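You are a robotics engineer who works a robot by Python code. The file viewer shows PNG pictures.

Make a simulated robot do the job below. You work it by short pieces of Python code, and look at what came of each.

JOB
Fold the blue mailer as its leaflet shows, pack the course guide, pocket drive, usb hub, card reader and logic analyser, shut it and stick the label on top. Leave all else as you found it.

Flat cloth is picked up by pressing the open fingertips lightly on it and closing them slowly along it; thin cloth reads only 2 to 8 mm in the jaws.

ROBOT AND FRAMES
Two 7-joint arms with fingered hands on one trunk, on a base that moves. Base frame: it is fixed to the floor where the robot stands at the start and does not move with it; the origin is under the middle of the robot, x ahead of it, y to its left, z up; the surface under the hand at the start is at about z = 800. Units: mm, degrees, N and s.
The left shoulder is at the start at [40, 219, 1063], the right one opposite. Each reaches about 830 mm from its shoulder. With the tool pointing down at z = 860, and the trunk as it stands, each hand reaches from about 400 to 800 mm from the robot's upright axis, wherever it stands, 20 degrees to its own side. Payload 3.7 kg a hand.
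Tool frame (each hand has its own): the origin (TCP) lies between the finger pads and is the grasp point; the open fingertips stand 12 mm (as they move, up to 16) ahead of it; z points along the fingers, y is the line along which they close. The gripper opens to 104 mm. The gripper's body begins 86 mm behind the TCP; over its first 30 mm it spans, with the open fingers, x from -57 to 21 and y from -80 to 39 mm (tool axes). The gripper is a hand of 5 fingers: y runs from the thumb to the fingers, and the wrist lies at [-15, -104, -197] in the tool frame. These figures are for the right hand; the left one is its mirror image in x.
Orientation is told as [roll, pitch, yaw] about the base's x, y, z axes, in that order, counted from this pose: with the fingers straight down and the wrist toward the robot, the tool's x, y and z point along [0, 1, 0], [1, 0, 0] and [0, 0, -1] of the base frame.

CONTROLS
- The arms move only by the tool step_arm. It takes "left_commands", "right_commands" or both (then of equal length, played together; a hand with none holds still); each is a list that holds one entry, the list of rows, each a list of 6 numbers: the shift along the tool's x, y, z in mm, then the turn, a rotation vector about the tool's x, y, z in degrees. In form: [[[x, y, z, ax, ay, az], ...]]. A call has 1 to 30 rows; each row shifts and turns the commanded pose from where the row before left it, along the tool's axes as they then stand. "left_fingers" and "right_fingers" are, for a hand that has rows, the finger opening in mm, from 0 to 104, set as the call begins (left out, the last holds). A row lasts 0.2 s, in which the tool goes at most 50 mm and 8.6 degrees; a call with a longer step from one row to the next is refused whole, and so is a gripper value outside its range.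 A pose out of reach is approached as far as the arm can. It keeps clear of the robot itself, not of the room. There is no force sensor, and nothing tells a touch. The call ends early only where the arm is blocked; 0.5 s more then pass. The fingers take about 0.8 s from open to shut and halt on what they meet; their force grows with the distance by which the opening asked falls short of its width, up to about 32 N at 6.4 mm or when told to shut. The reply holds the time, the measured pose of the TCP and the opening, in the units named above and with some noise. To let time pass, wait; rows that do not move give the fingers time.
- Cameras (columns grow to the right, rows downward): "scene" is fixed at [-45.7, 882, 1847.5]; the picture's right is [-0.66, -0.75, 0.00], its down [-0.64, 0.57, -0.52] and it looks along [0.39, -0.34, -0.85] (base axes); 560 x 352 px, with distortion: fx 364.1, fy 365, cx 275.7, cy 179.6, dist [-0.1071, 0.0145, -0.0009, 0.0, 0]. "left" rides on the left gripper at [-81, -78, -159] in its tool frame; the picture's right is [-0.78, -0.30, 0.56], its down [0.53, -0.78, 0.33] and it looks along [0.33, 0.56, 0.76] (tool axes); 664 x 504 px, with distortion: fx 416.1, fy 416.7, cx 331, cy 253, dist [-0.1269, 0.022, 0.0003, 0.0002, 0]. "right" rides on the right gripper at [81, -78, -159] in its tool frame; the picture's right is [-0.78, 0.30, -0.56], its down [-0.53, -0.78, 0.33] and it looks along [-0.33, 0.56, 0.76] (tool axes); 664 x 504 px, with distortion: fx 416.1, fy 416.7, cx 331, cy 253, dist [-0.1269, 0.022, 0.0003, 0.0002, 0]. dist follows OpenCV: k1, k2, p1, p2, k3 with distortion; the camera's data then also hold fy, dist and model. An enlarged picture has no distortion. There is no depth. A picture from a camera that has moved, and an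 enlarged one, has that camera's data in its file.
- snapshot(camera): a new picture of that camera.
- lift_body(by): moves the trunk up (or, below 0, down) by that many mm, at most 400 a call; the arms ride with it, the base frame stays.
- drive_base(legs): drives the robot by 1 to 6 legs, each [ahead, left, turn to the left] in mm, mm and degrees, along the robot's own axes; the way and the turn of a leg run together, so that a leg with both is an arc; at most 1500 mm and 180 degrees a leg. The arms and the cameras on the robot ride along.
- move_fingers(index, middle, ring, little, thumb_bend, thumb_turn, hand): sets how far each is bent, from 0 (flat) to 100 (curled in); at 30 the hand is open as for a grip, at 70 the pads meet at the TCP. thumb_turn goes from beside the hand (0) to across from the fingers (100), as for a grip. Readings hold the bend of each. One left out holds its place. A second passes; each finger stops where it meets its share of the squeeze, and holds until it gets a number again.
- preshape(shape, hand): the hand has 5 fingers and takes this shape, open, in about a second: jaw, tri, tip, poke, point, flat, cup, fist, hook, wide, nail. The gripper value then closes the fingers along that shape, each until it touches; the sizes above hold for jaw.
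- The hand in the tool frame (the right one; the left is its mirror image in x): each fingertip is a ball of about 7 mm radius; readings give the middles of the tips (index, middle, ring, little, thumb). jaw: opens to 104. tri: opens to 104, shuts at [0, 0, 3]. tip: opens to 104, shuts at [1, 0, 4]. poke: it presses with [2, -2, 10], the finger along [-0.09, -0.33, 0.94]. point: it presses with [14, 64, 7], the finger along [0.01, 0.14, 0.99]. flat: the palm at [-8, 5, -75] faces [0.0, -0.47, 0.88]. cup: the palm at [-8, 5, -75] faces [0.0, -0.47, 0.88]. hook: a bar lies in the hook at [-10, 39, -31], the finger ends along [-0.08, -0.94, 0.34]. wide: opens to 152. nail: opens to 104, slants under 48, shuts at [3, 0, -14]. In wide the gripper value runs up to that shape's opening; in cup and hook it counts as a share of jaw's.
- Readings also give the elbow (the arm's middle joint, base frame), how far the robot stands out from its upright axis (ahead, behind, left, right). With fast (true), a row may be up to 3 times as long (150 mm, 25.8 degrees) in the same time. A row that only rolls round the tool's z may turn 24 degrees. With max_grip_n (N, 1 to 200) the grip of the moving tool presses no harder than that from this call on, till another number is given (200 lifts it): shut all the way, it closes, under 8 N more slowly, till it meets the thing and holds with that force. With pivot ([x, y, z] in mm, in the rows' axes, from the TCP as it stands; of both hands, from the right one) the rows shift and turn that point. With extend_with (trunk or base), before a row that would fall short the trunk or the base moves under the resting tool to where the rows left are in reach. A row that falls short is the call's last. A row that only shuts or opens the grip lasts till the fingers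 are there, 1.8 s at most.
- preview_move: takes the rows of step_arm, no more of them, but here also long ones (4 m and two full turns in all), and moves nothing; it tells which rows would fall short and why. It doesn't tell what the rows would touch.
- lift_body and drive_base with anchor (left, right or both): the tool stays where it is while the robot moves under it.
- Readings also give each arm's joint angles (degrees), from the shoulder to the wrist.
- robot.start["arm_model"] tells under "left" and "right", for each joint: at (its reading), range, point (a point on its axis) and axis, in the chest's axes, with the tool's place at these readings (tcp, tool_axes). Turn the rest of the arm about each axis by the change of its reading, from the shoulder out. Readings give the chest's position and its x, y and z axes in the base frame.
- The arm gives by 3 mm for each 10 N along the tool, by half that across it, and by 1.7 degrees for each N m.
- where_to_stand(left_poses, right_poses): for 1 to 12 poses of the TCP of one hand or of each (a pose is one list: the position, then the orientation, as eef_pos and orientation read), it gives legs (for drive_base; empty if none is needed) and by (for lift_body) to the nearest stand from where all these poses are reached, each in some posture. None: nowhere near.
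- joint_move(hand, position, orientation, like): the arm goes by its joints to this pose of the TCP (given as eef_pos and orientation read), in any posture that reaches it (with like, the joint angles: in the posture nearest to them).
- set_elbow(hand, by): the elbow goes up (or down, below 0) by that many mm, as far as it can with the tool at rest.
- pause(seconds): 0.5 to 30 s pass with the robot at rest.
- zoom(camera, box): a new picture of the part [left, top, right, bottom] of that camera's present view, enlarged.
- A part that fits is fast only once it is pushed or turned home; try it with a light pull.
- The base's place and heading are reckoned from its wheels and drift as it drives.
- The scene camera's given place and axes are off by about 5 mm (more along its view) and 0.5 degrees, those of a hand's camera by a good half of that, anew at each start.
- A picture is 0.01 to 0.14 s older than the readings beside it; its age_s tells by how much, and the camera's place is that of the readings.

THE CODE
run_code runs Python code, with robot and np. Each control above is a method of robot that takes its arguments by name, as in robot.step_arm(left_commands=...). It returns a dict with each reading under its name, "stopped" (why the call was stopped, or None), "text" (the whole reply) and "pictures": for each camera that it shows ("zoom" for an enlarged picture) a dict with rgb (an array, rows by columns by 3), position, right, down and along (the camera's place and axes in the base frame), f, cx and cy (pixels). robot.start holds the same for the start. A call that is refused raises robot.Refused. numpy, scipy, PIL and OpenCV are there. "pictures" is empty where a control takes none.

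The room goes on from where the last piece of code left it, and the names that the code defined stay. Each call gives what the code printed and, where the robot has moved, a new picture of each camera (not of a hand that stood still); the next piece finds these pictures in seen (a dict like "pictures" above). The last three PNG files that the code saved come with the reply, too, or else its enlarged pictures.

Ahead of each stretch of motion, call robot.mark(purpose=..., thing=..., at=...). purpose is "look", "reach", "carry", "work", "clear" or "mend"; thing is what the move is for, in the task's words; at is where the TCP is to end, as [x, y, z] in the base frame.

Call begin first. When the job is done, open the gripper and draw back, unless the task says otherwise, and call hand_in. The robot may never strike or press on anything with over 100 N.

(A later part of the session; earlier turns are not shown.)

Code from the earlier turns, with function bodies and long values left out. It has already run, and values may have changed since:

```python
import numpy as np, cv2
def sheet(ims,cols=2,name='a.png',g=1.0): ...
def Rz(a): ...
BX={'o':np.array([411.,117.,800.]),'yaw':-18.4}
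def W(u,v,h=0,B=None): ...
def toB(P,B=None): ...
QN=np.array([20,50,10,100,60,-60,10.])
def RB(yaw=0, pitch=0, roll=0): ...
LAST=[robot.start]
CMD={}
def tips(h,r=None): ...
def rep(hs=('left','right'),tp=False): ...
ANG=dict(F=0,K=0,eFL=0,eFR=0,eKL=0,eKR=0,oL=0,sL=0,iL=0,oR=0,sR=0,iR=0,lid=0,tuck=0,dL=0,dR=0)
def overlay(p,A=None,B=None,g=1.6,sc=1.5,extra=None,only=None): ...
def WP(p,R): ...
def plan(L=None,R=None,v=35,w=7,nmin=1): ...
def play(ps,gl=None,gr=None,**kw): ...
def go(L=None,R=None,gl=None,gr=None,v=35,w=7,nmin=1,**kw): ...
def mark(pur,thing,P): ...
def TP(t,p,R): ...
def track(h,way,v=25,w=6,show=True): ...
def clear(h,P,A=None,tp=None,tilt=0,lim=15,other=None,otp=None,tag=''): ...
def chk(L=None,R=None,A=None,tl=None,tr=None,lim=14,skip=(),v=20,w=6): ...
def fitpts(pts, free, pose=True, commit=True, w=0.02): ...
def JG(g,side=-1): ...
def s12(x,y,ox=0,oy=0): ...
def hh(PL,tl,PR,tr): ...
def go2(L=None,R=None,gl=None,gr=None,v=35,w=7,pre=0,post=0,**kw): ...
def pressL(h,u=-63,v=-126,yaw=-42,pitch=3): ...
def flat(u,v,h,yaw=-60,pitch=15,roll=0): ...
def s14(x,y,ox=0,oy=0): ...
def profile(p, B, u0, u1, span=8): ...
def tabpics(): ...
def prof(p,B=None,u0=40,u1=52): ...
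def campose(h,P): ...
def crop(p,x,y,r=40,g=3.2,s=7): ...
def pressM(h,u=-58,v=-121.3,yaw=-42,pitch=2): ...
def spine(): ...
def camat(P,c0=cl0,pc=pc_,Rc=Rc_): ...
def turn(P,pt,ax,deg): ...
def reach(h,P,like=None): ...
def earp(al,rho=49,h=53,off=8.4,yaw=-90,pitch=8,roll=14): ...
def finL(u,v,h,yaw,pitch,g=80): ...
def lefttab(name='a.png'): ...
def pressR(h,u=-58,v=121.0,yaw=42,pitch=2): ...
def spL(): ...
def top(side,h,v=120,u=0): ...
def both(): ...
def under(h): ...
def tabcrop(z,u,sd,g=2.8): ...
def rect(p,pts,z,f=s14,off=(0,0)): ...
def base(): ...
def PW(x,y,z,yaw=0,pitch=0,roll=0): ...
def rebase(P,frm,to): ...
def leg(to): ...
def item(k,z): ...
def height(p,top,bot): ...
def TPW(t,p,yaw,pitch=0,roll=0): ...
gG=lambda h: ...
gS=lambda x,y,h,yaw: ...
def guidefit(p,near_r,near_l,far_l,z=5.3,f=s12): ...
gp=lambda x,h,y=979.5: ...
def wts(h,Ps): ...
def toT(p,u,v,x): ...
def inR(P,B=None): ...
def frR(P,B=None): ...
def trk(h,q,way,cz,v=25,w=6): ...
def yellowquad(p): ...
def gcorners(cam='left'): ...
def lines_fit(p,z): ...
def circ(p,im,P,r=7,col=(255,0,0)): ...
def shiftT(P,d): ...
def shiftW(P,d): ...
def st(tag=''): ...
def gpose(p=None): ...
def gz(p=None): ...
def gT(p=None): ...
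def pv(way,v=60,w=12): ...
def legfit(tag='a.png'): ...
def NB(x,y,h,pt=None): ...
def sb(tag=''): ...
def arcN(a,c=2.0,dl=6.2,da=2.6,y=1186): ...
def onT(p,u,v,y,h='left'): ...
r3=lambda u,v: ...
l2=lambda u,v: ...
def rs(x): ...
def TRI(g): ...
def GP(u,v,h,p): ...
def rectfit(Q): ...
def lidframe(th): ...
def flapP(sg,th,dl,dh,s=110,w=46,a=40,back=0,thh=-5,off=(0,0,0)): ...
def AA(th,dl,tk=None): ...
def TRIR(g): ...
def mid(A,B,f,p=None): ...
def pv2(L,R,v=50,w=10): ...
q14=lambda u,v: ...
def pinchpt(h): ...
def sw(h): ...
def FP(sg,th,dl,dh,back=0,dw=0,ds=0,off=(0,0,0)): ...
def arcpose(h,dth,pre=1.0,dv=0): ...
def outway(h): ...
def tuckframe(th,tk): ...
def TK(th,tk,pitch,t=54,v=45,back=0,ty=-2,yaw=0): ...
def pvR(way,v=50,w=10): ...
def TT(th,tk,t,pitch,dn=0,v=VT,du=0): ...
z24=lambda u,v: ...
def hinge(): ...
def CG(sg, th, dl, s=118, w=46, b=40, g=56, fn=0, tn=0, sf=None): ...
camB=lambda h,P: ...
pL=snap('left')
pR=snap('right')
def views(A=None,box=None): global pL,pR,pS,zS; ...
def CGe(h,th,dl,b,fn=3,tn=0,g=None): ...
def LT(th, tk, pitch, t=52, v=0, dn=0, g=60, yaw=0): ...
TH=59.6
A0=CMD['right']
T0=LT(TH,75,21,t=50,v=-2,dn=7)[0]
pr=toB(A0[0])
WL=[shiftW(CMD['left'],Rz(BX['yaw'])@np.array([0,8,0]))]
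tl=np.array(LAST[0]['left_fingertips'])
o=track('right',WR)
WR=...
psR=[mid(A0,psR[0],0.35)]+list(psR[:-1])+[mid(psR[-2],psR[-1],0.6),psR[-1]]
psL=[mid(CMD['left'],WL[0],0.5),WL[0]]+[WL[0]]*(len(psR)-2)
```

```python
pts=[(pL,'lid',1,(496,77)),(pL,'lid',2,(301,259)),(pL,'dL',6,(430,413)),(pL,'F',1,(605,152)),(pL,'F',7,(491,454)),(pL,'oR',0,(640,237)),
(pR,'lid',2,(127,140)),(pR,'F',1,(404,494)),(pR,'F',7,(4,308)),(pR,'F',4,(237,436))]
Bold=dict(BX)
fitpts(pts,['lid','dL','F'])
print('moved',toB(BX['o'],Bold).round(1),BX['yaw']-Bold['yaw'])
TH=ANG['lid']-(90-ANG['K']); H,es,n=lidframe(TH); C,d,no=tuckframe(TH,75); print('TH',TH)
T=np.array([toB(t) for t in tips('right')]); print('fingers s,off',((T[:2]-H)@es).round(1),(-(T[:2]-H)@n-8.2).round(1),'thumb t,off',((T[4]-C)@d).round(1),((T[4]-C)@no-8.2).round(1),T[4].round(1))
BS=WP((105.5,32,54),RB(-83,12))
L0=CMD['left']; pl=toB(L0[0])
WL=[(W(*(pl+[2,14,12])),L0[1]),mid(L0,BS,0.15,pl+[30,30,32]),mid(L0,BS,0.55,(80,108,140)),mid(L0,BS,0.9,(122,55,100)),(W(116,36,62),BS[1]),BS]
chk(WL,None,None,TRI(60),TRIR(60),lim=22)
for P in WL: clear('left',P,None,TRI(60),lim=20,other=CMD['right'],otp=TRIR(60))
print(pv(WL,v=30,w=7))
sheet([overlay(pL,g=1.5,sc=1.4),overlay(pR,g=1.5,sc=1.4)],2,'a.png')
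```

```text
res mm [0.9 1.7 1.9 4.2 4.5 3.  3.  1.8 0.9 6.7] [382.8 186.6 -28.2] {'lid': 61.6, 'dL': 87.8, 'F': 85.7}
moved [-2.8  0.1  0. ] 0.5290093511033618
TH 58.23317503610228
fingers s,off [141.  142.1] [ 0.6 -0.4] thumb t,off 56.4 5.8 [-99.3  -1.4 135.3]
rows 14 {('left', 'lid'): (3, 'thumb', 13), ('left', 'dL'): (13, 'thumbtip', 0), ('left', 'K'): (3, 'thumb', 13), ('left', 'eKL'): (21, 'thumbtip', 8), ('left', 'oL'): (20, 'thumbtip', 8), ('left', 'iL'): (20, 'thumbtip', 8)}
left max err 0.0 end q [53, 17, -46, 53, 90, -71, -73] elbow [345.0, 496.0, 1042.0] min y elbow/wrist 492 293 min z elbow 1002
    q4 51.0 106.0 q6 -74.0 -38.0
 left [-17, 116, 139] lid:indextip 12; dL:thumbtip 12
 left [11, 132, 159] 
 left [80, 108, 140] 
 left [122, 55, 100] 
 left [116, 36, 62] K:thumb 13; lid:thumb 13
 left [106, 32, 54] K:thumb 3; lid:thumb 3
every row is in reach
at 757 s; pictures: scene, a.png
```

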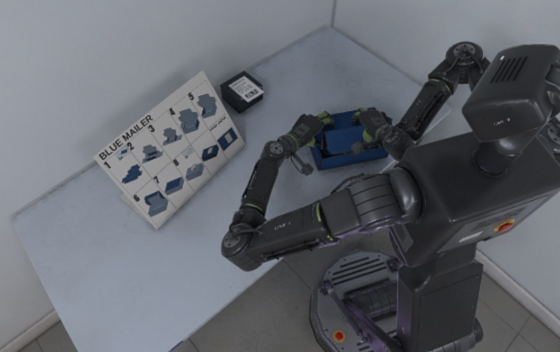

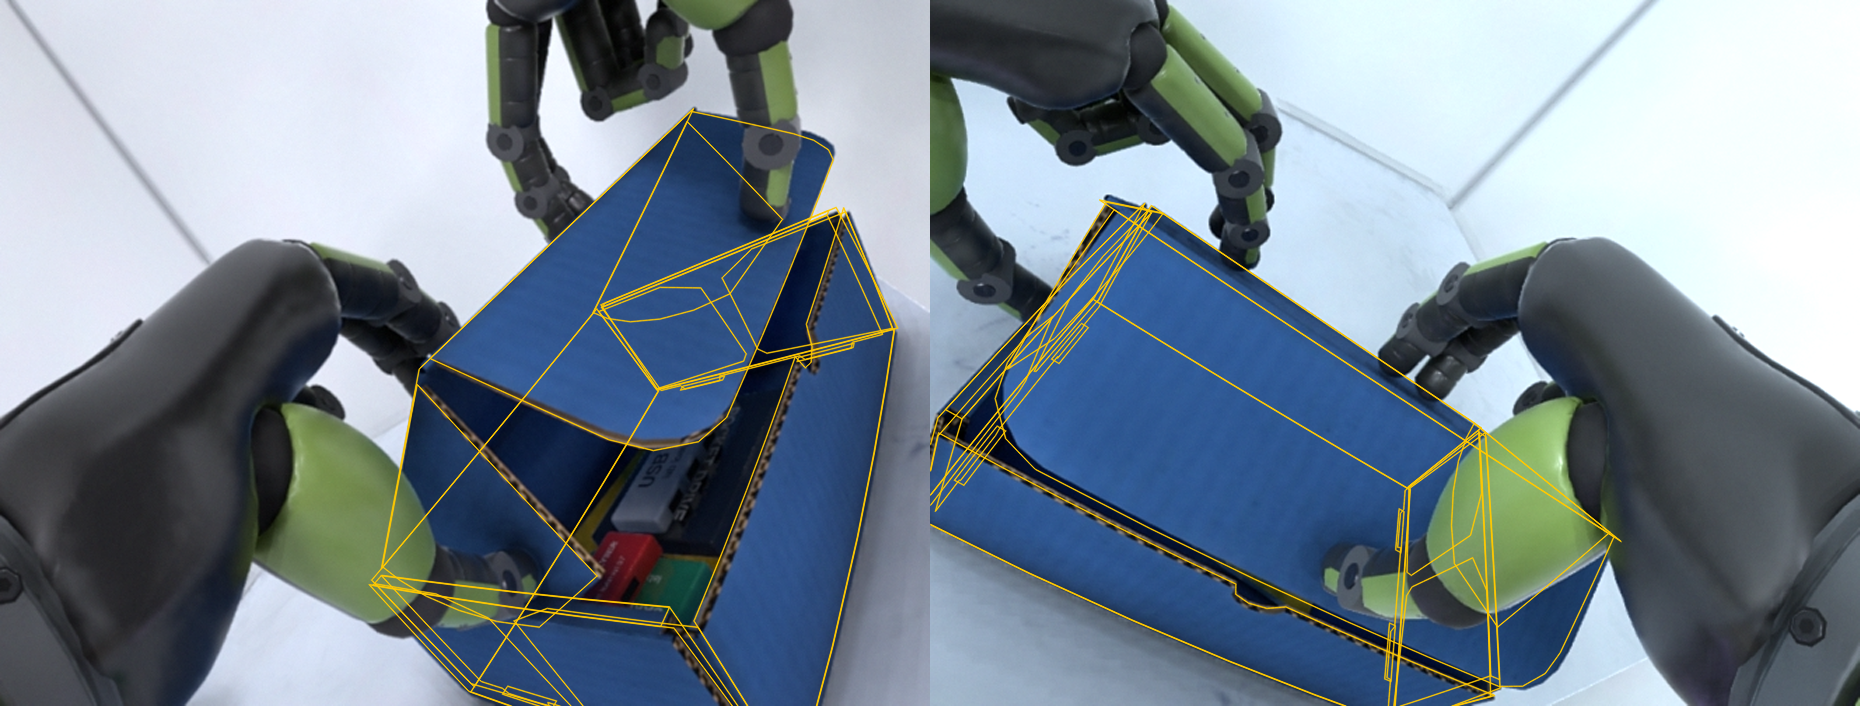

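```python
BS=WP((105,32,54),RB(-83,12)); WL[-1]=BS
mark('reach','back wall of the blue mailer',BS)
ok=go(WL,None,v=24,w=7)
rep(tp=True)
views()
```

```text
t 760.2 stopped None chest [-42.1, 345.9, 1214.8]
left B [104.3  33.6  53.8] err [-0.7  1.6 -0.2] 0.3 gap 60.5 q [ 58  22 -61  55 104 -64 -73] elbow [ 362  513 1065]
   tipsB [[99.3, -3.7, 57.5], [118.2, -1.9, 57.7], [127.1, 56.0, 105.8], [136.8, 58.2, 112.9], [99.6, 70.6, 43.3]] 
   tipsT [[-9.5, 36.4, 4.1], [9.5, 37.0, 4.1], [25.5, -7.9, -54.9], [35.4, -7.3, -62.0], [-0.1, -38.6, 2.3]] [47.0, 47.0, 95.0, 96.0, 47.0, 100.0]
right B [-65.4  -1.1 151.8] err [-4.9  0.5 -0.4] 0.3 gap 61.1 q [  88    2 -113  122   30 -109  128] elbow [ 190    8 1197]
   tipsB [[-29.7, 7.6, 161.6], [-28.5, -9.8, 162.2], [-91.4, -24.6, 199.1], [-95.0, -38.3, 206.9], [-99.7, -1.2, 135.2]] 
   tipsT [[8.9, 36.8, 3.8], [-8.5, 38.2, 3.7], [-23.7, -7.0, -53.4], [-37.4, -7.4, -62.0], [-0.3, -38.0, 3.1]] [46.0, 47.0, 95.0, 96.0, 47.0, 100.0]
at 760 s; pictures: scene, left, b.png, a.png
```

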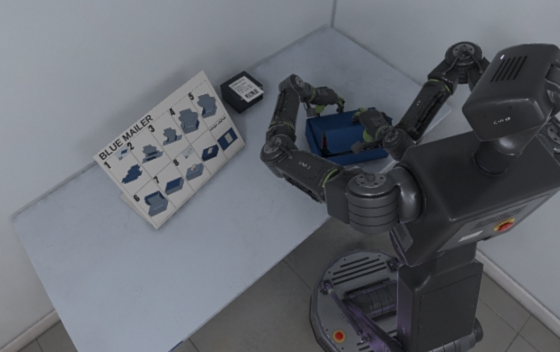

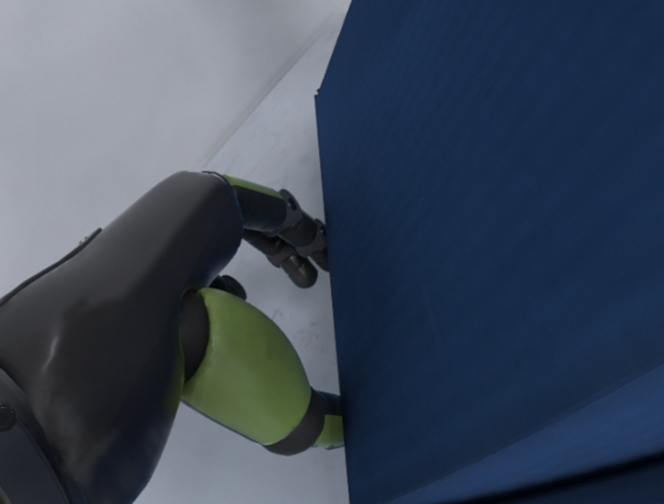

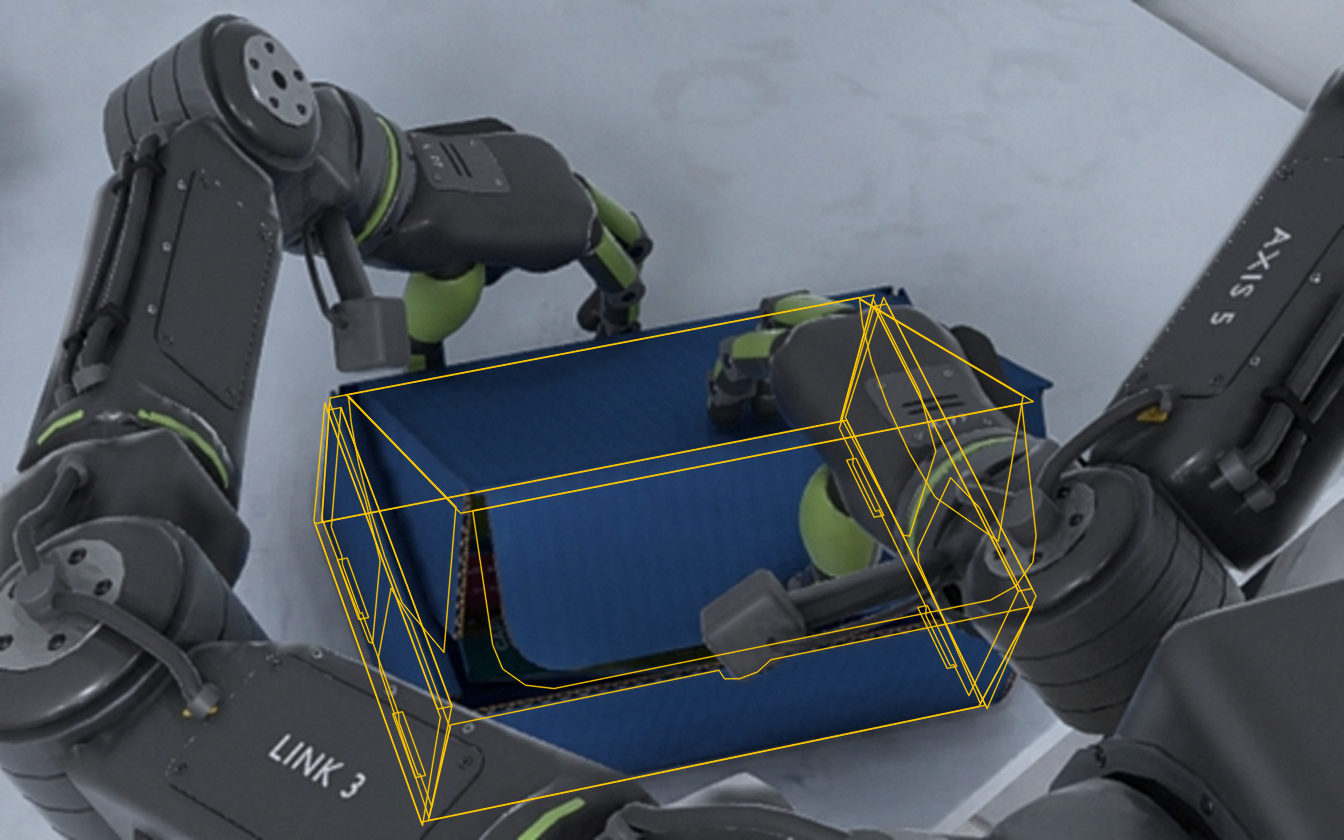

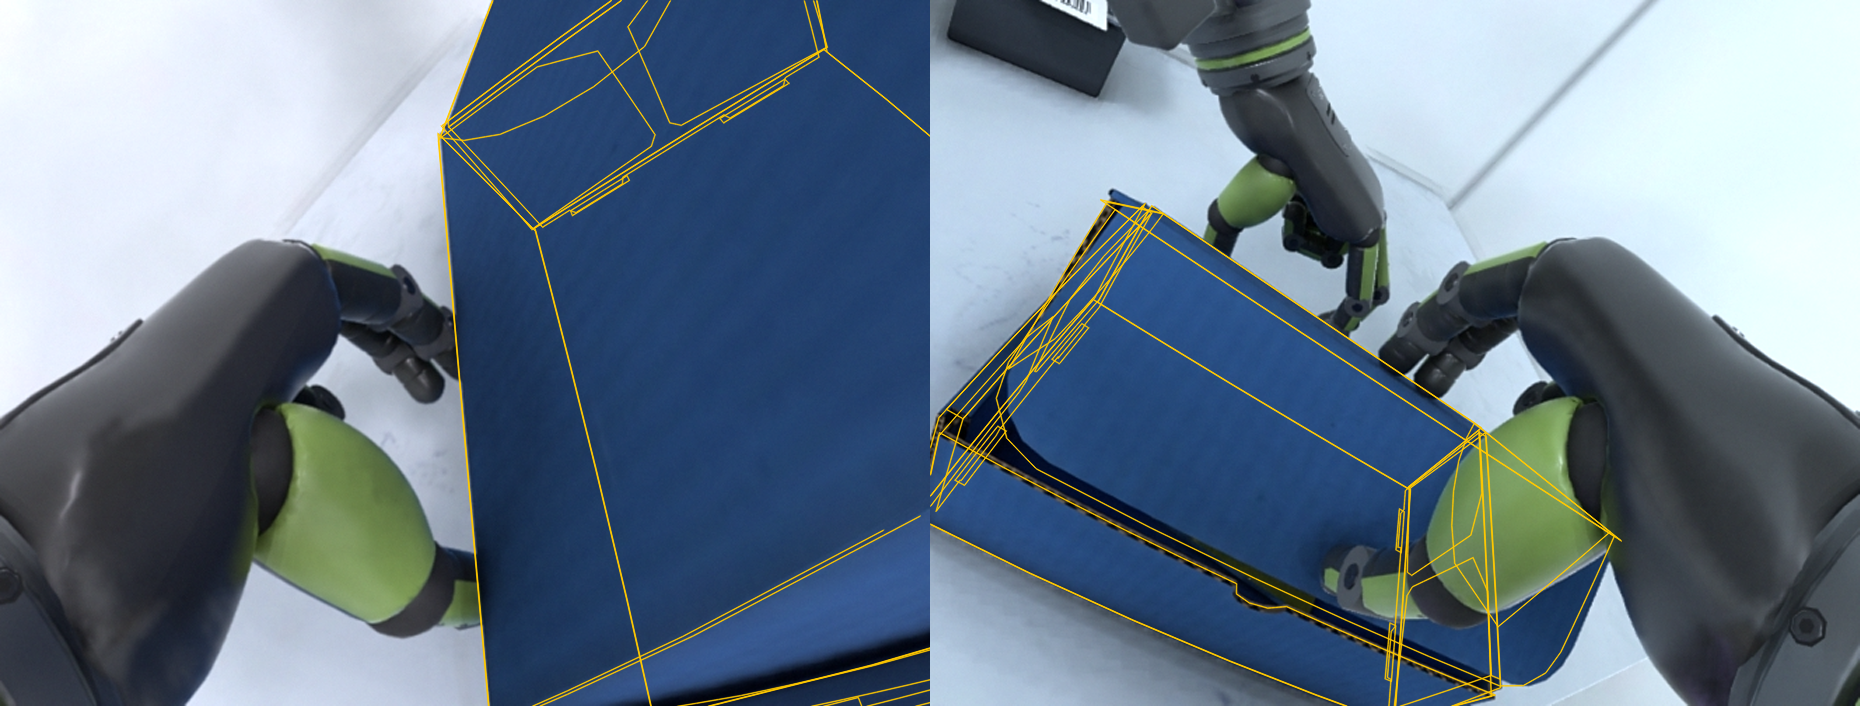

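```python
from scipy.optimize import brentq
ER=Rz(BX['yaw'])@np.array([4.5,-0.4,0.4])
def LTs(th,tk,t=52,fo=0,v=-1,dn=0,g=61):
    p=brentq(lambda p: LT(th,tk,p,t=t,v=v,dn=dn,g=g)[2]-fo+1e-6*p,-10,60,xtol=0.05)
    P=LT(th,tk,p,t=t,v=v,dn=dn,g=g); return shiftW(P[0],ER),p,P[1]
way=[LTs(*a) for a in((58,79,55),(59,87,53.5),(59.5,95,52.5),(60,104,52))]
print(toB(CMD['right'][0]).round(1),[(toB(a[0][0]).round(1).tolist(),round(a[1],1),a[2]) for a in way])
WR=[a[0] for a in way]; print(pvR(WR,v=6,w=3))
BS2=WP((101,32,54),RB(-83,12))
psR=plan(R=WR,v=6,w=3)['right']; psL=[BS2]*len(psR)
mark('work','tuck of the blue mailer',WR[-1])
ok=play({'left':psL,'right':psR})
rep(tp=True)
views(AA(60,88,102))
```

```text
[-60.5  -1.5 152.2] [([-53.8, -1.4, 147.3], 22.7, 133.3), ([-49.0, -1.4, 140.8], 24.5, 126.6), ([-43.2, -1.4, 135.8], 25.0, 119.2), ([-36.0, -1.4, 130.6], 24.8, 110.2)]
(6, 'every row is in reach')
t 761.9 stopped None chest [-43.7, 347.4, 1211.2]
left B [99.9 32.3 53.1] err [-1.1  0.3 -0.9] 0.4 gap 60.2 q [ 58  22 -61  57 103 -64 -72] elbow [ 361  518 1061]
   tipsB [[94.8, -5.0, 56.9], [113.7, -3.3, 57.0], [123.0, 54.6, 105.0], [132.7, 56.7, 112.1], [95.3, 69.3, 42.6]] 
   tipsT [[-9.5, 36.4, 4.1], [9.5, 37.0, 4.1], [25.5, -7.9, -54.9], [35.4, -7.3, -62.0], [-0.1, -38.6, 2.3]] [47.0, 47.0, 95.0, 96.0, 47.0, 100.0]
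right B [-4.07e+01 -1.00e-01  1.33e+02] err [-4.7  1.3  2.4] 0.5 gap 59.7 q [  88    1 -118  118   26 -106  128] elbow [ 193   12 1192]
   tipsB [[-6.5, 9.4, 144.7], [-6.4, -10.1, 144.4], [-70.9, -24.3, 180.0], [-73.2, -37.2, 186.5], [-75.6, -0.2, 112.8]] 
   tipsT [[9.3, 36.1, 3.6], [-10.2, 35.9, 4.0], [-24.5, -7.9, -55.2], [-37.4, -7.4, -62.0], [0.2, -40.1, 3.8]] [48.0, 48.0, 96.0, 96.0, 46.0, 100.0]
at 762 s; pictures: scene, right, left, b.png, a.png
```

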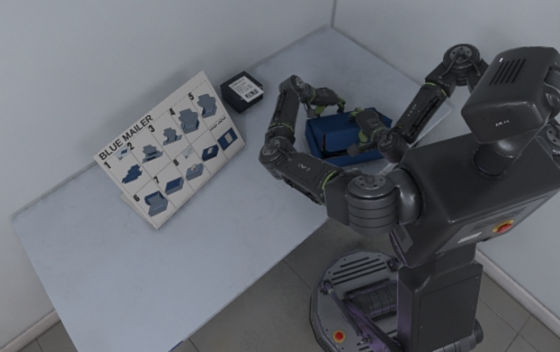

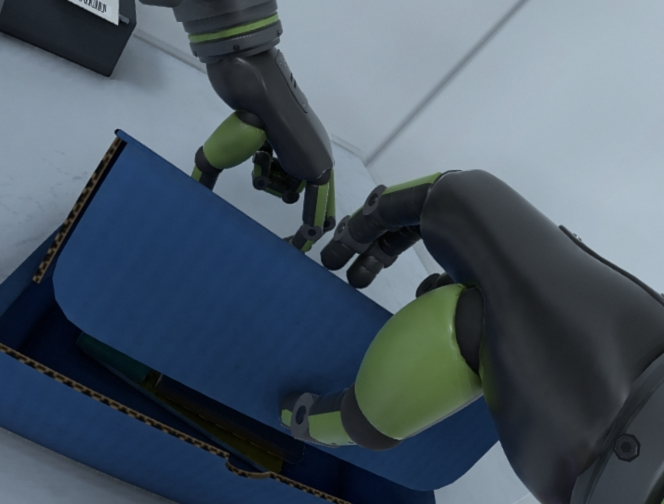

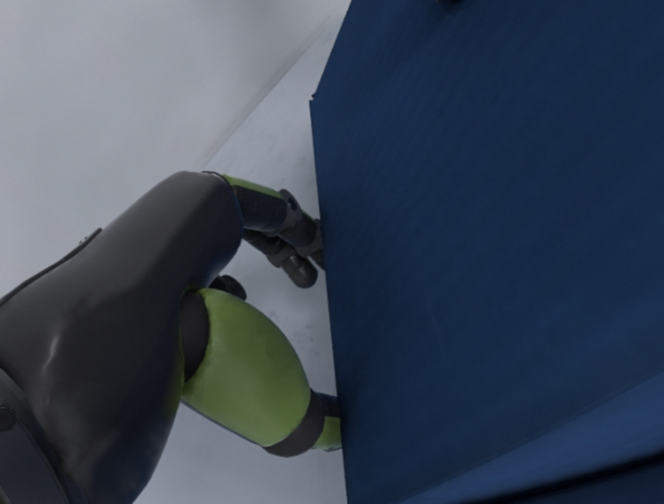

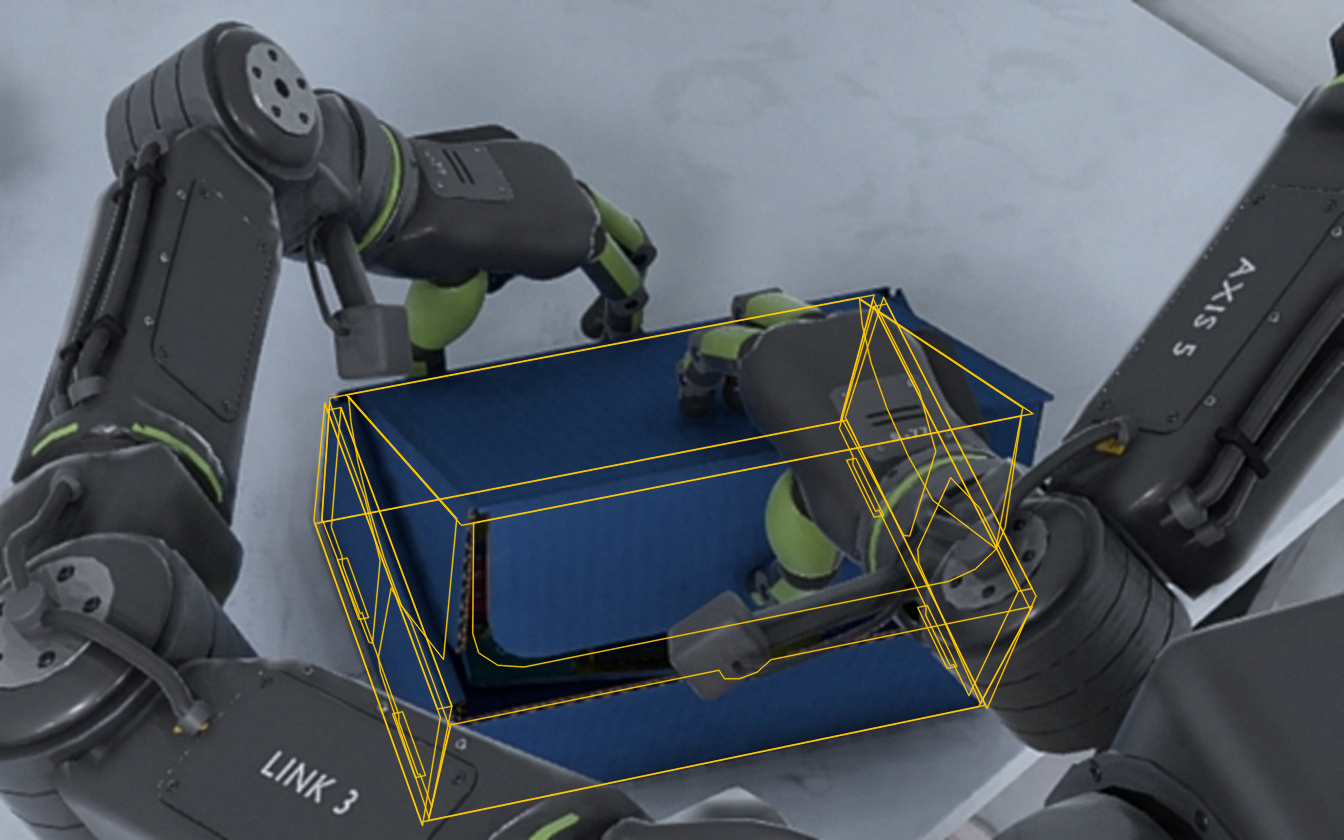

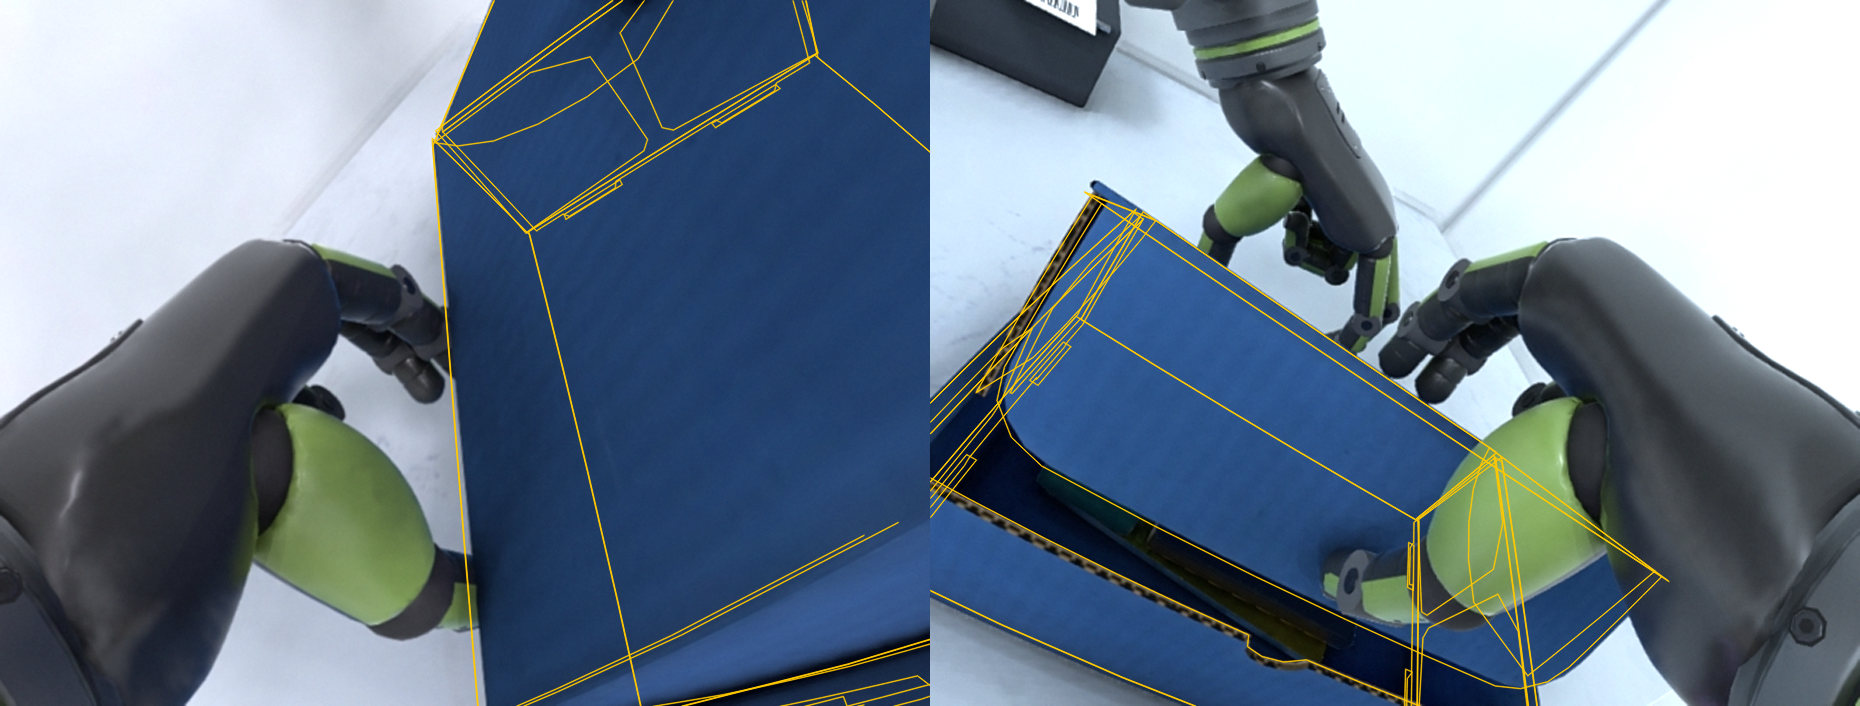

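```python
way=[LTs(*a) for a in((63,105,52,-0.5),(66,105,52,-1),(69,104,51.5,-1))]
WR=[a[0] for a in way]; print([(toB(a[0][0]).round(1).tolist(),round(a[1],1),a[2]) for a in way]); print(pvR(WR,v=6,w=3))
mark('work','lid of the blue mailer',WR[-1])
ok=go(R=WR,v=5,w=2.5)
rep(tp=True)
views(AA(68.5,88,101))
```

```text
[([-37.3, -1.4, 123.1], 27.0, 108.5), ([-39.1, -1.4, 116.0], 29.3, 107.8), ([-41.5, -1.4, 109.6], 31.9, 108.3)]
(4, 'every row is in reach')
t 763.4 stopped None chest [-43.5, 345.5, 1215.8]
left B [101.1  33.4  54.4] err [0.1 1.4 0.4] 0.4 gap 59.9 q [ 58  22 -61  56 103 -64 -73] elbow [ 358  519 1064]
   tipsB [[97.4, -4.1, 59.1], [114.9, -2.2, 58.3], [124.2, 55.7, 106.3], [133.9, 57.8, 113.4], [96.6, 70.4, 43.9]] 
   tipsT [[-8.1, 37.0, 3.3], [9.5, 37.0, 4.1], [25.5, -7.9, -54.9], [35.4, -7.3, -62.0], [-0.1, -38.6, 2.3]] [47.0, 47.0, 95.0, 96.0, 48.0, 99.0]
right B [-47.   -0.2 110.2] err [-5.6  1.2  0.6] 0.3 gap 59.3 q [  81   -2 -124  116   14 -112  130] elbow [ 193   25 1155]
   tipsB [[-13.0, 9.3, 125.8], [-12.8, -9.6, 125.5], [-81.6, -24.3, 153.4], [-86.5, -36.9, 158.2], [-76.6, -0.3, 88.8]] 
   tipsT [[9.3, 37.2, 4.7], [-9.6, 37.1, 5.0], [-24.0, -6.7, -55.0], [-36.6, -8.4, -61.6], [0.1, -36.4, 2.6]] [47.0, 47.0, 95.0, 96.0, 48.0, 100.0]
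at 763 s; pictures: scene, right, b.png, a.png
```

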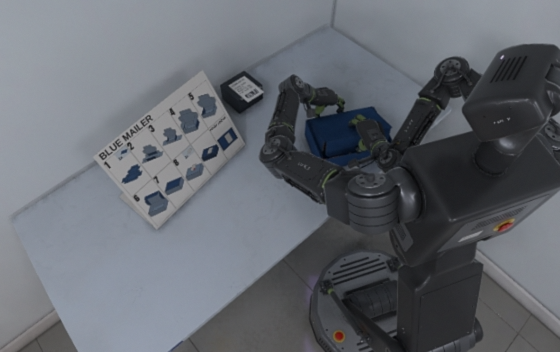

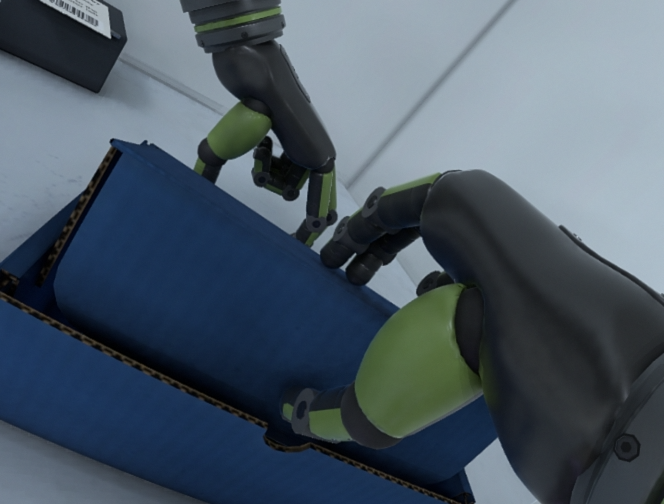

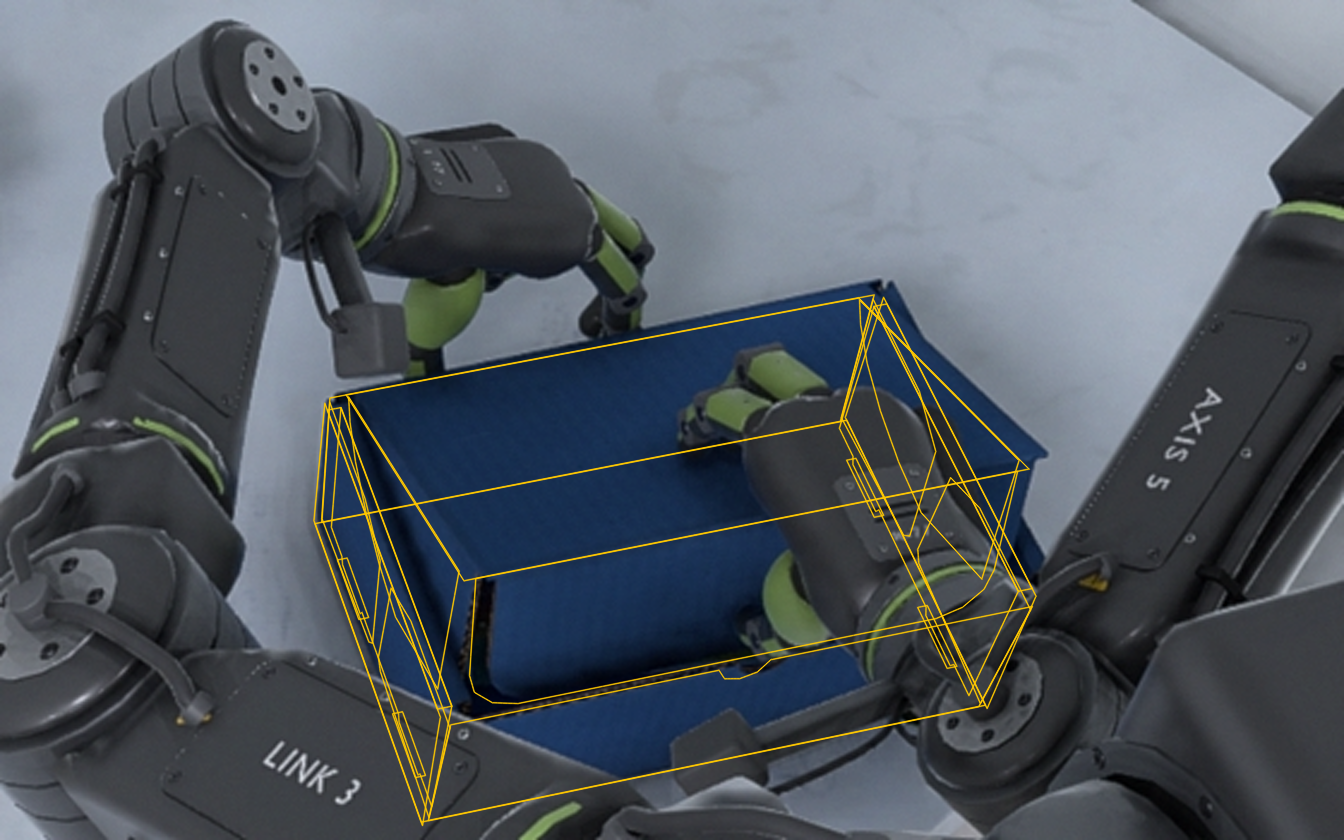

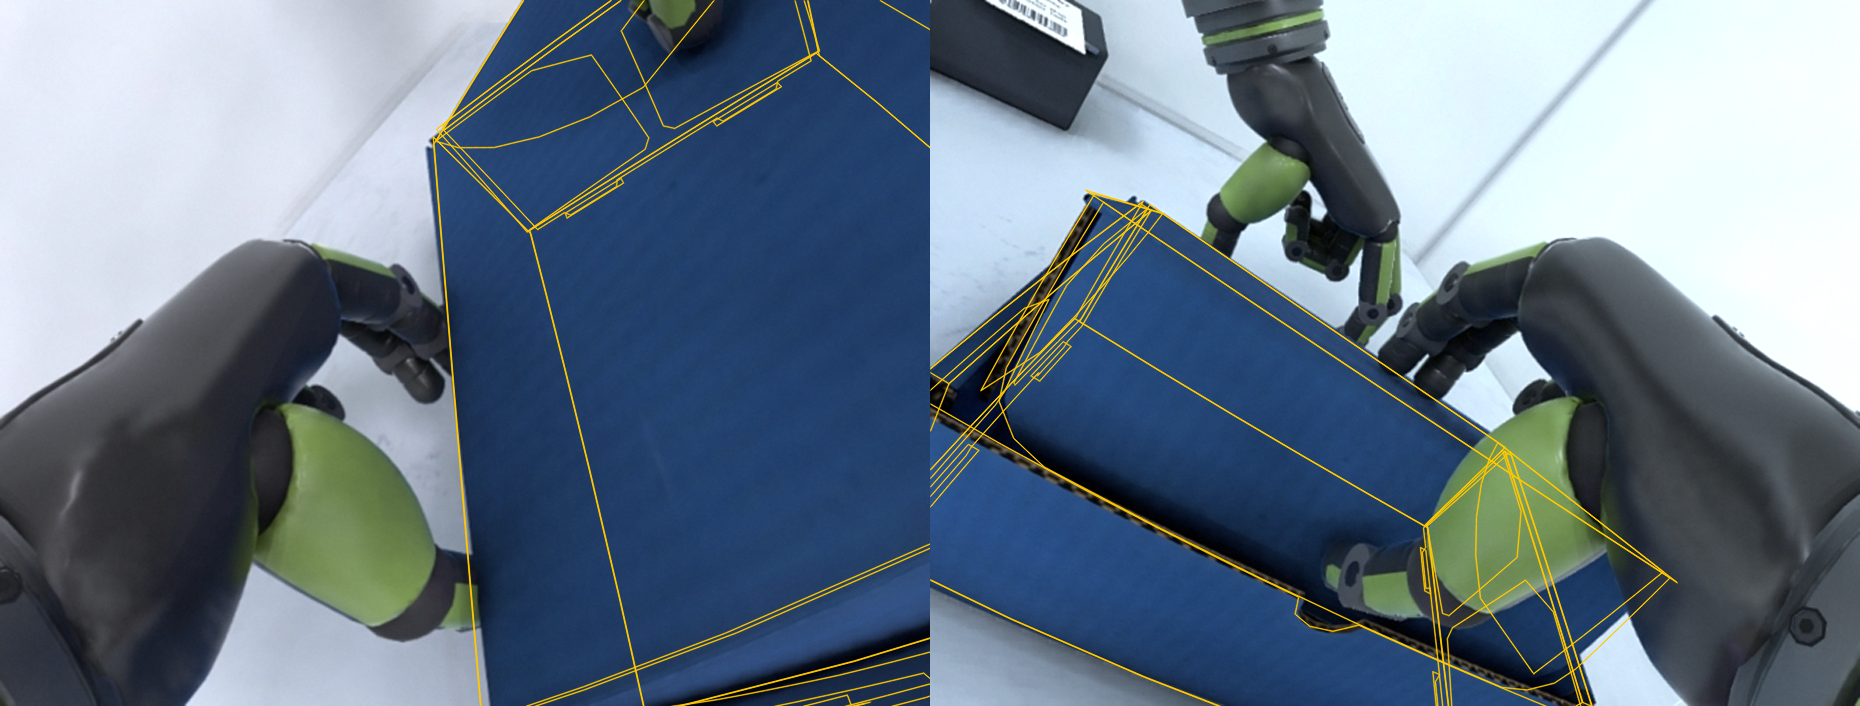

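```python
ER=Rz(BX['yaw'])@np.array([5.2,-1,-0.3])
def LF(th,pitch,s=108.5,fo=0,v=0):
    H,es,n=lidframe(th); return shiftW(TP((0,37.2,4.5),H+s*es-(8.2+fo)*n+[0,v,0],RB(0,pitch)),ER)
WR=[LF(71,26,110,-0.5),LF(75,20,113,-1),LF(81,14,116,-2),LF(87,10,118,-3),LF(91.5,9,119,-4)]
for P,th,tk in zip(WR,(71,75,81,87,91),(96,95,92,88,86)):
    Q=shiftW(P,-ER); print(toB(Q[0]+Q[1]@np.array([0,-37.5,2.7])).round(1),end=' '); clear('right',Q,AA(th,88,tk),TRIR(60),lim=14,other=CMD['left'],otp=TRI(60))
o=track('right',WR); print(o[-1][0].round()); print(pvR(WR,v=6,w=3))
```

```text
[-82.8  -0.   92. ]  right [-50, 0, 111] F:thumbtip 9; lid:indextip 0; tuck:thumbtip 0
[-91.5  -0.   92.4]  right [-57, 0, 108] F:thumbtip 9; lid:middletip -0; tuck:thumbtip 10
[-99.9  -0.   88. ]  right [-64, 0, 100] F:thumbtip 10; lid:middletip -1
[-104.9    0.    80.2]  right [-68, 0, 89] F:thumbtip 11; lid:indextip -2
[-106.5    0.    71.2]  right [-70, 0, 80] F:thumbtip 11; lid:indextip -4
right max err 0.0 end q [51, 11, -88, 114, 6, -106, 92] elbow [109.0, -9.0, 1019.0] min y elbow/wrist -14 267 min z elbow 1019
[  51.   11.  -88.  114.    6. -106.   92.]
(10, 'every row is in reach')
at 763 s; pictures: scene
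```

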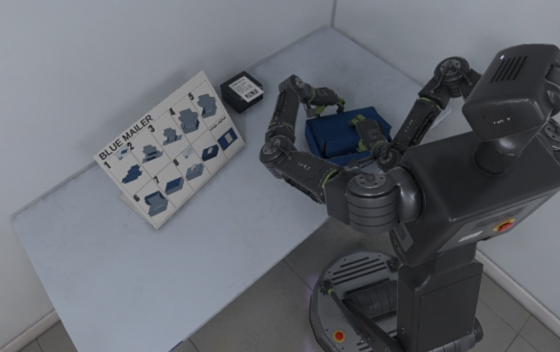

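```python
mark('work','lid of the blue mailer',WR[-1])
ok=go(R=WR,v=6,w=3)
rep(tp=True)
views(AA(90.5,88,86))
```

```text
t 765.9 stopped None chest [-42.2, 347.2, 1214.6]
left B [100.1  33.1  54.3] err [-0.9  1.1  0.3] 0.3 gap 59.7 q [ 58  22 -61  57 103 -64 -72] elbow [ 358  519 1064]
   tipsB [[95.2, -4.6, 58.8], [114.2, -2.4, 58.1], [122.9, 55.5, 106.3], [132.6, 57.6, 113.4], [95.4, 70.1, 43.9]] 
   tipsT [[-9.6, 36.9, 3.4], [9.5, 37.0, 4.1], [25.5, -7.9, -54.9], [35.4, -7.3, -62.0], [-0.1, -38.6, 2.3]] [47.0, 47.0, 95.0, 96.0, 48.0, 99.0]
right B [-68.6  -0.4  81.5] err [-3.9  0.6  2. ] 0.4 gap 59.3 q [  80    6 -113  116   30  -98  122] elbow [ 174   -8 1155]
   tipsB [[-31.2, 9.0, 82.9], [-32.4, -7.7, 83.3], [-84.0, -24.4, 134.7], [-86.7, -37.0, 141.0], [-105.2, -1.2, 72.6]] 
   tipsT [[9.3, 37.2, 4.7], [-7.4, 36.0, 4.1], [-24.0, -6.7, -55.0], [-36.6, -8.4, -61.6], [-0.6, -37.6, 2.9]] [47.0, 48.0, 95.0, 96.0, 47.0, 100.0]
at 766 s; pictures: scene, right, b.png, a.png
```

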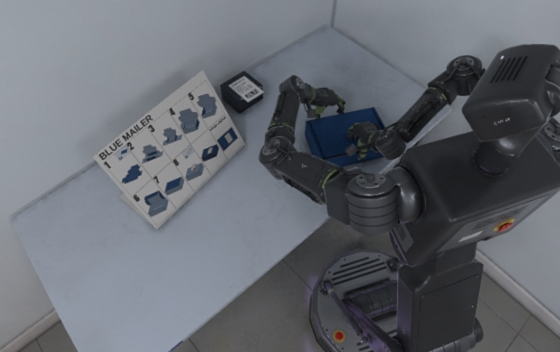

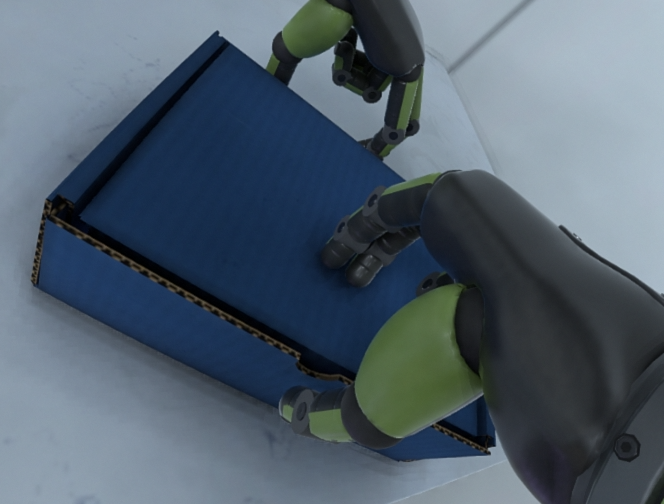

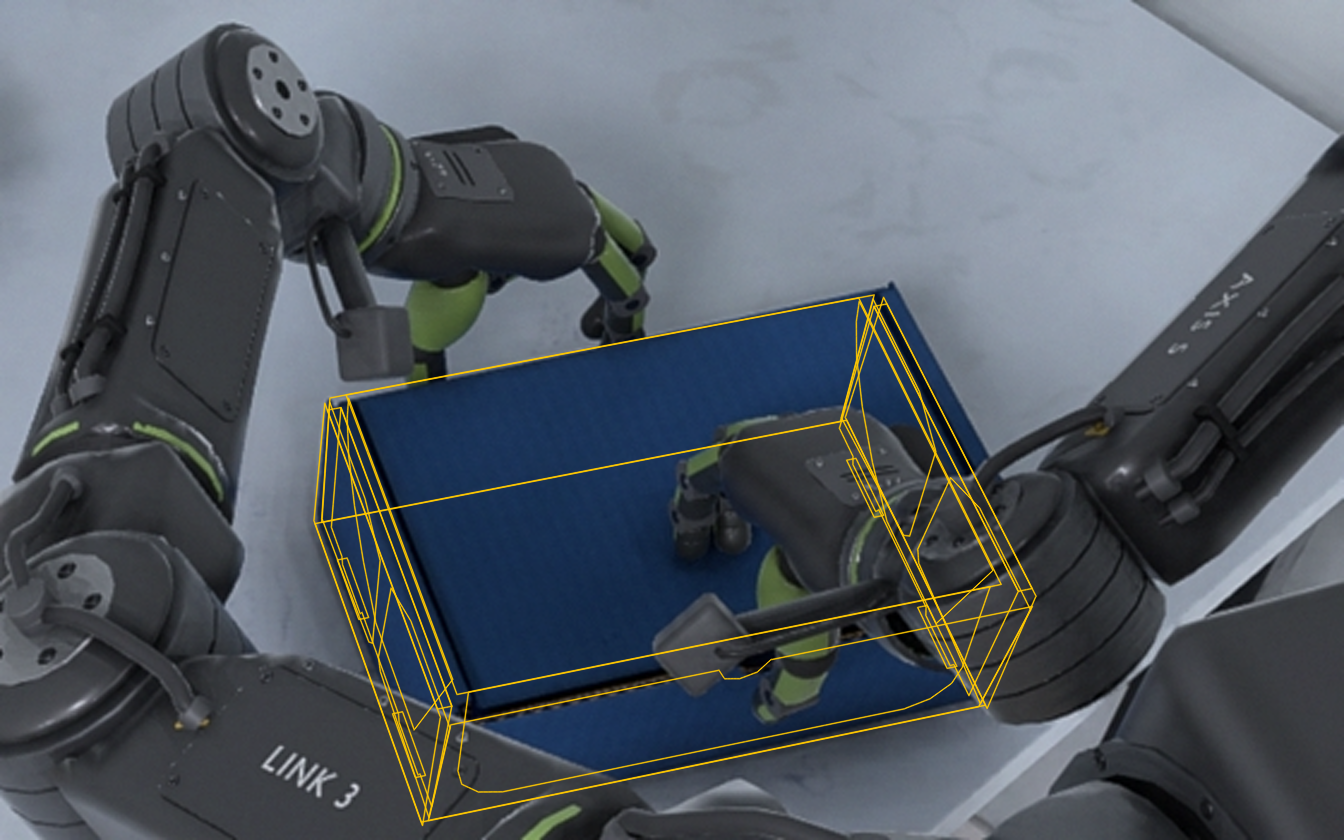

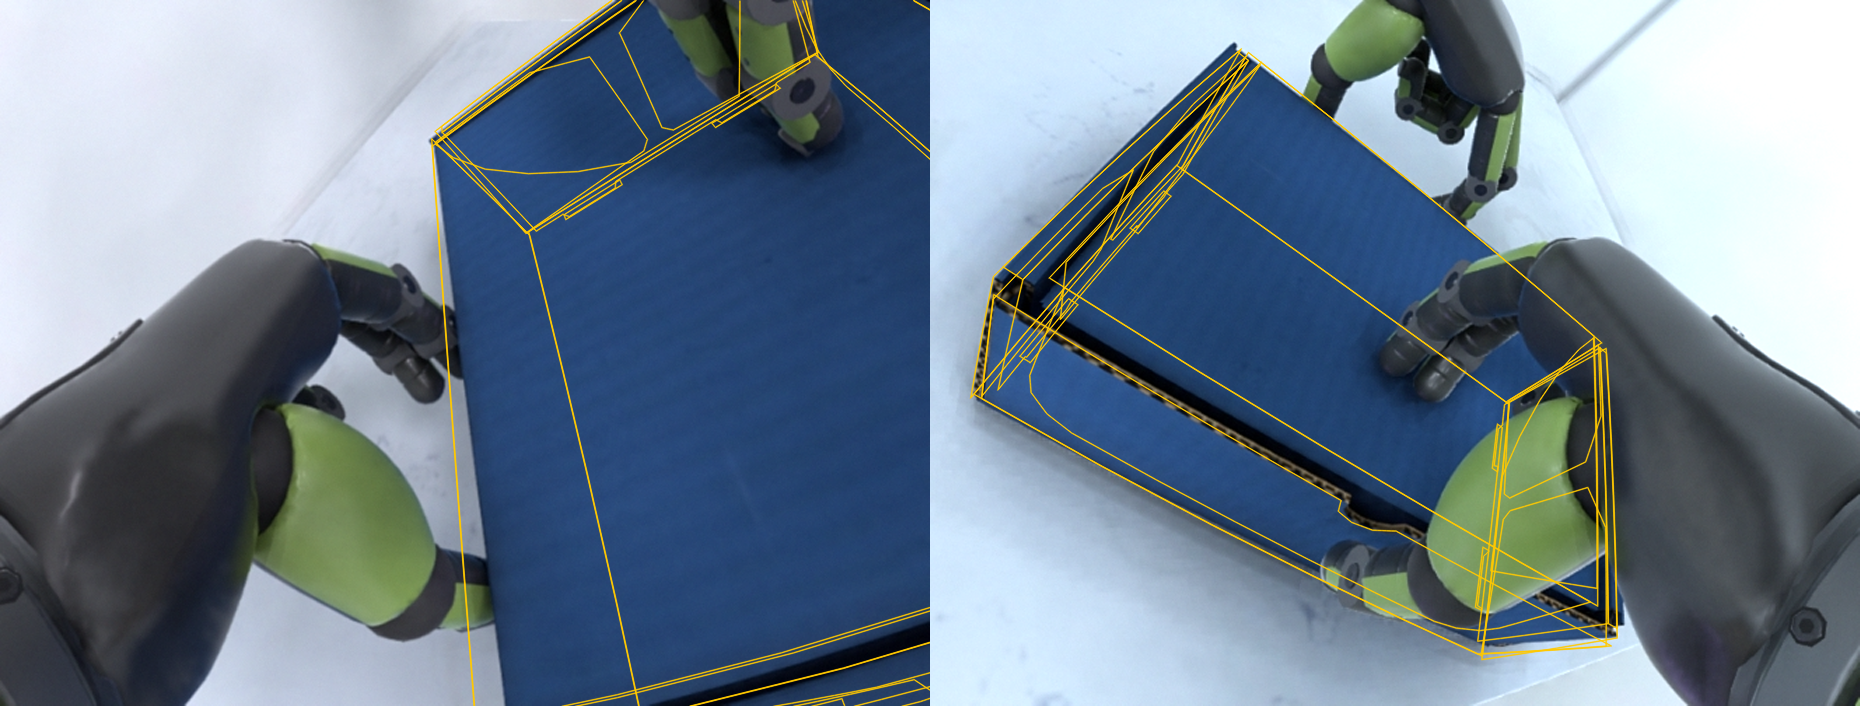

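```python
P1=shiftW(CMD['right'],[0,0,26])
mark('clear','lid of the blue mailer',P1)
ok=go2(R=[P1],v=6,w=3,pre=3)
rep(('right',),tp=True)
views(AA(90,88,87))
```

```text
t 767.9 stopped None chest [-44.0, 346.4, 1214.1]
right B [-67.6   0.6 105. ] err [-2.8  1.6 -0.5] 0.4 gap 59.5 q [  82    6 -110  118   33  -99  120] elbow [ 179  -16 1162]
   tipsB [[-30.1, 10.1, 106.0], [-30.1, -8.3, 106.7], [-82.5, -23.4, 158.4], [-85.1, -36.0, 164.7], [-104.3, -0.2, 96.4]] 
   tipsT [[9.3, 37.2, 4.7], [-9.1, 37.2, 4.1], [-24.0, -6.7, -55.0], [-36.6, -8.4, -61.6], [-0.6, -37.6, 2.9]] [47.0, 47.0, 95.0, 96.0, 47.0, 100.0]
at 768 s; pictures: scene, right, b.png, a.png
```

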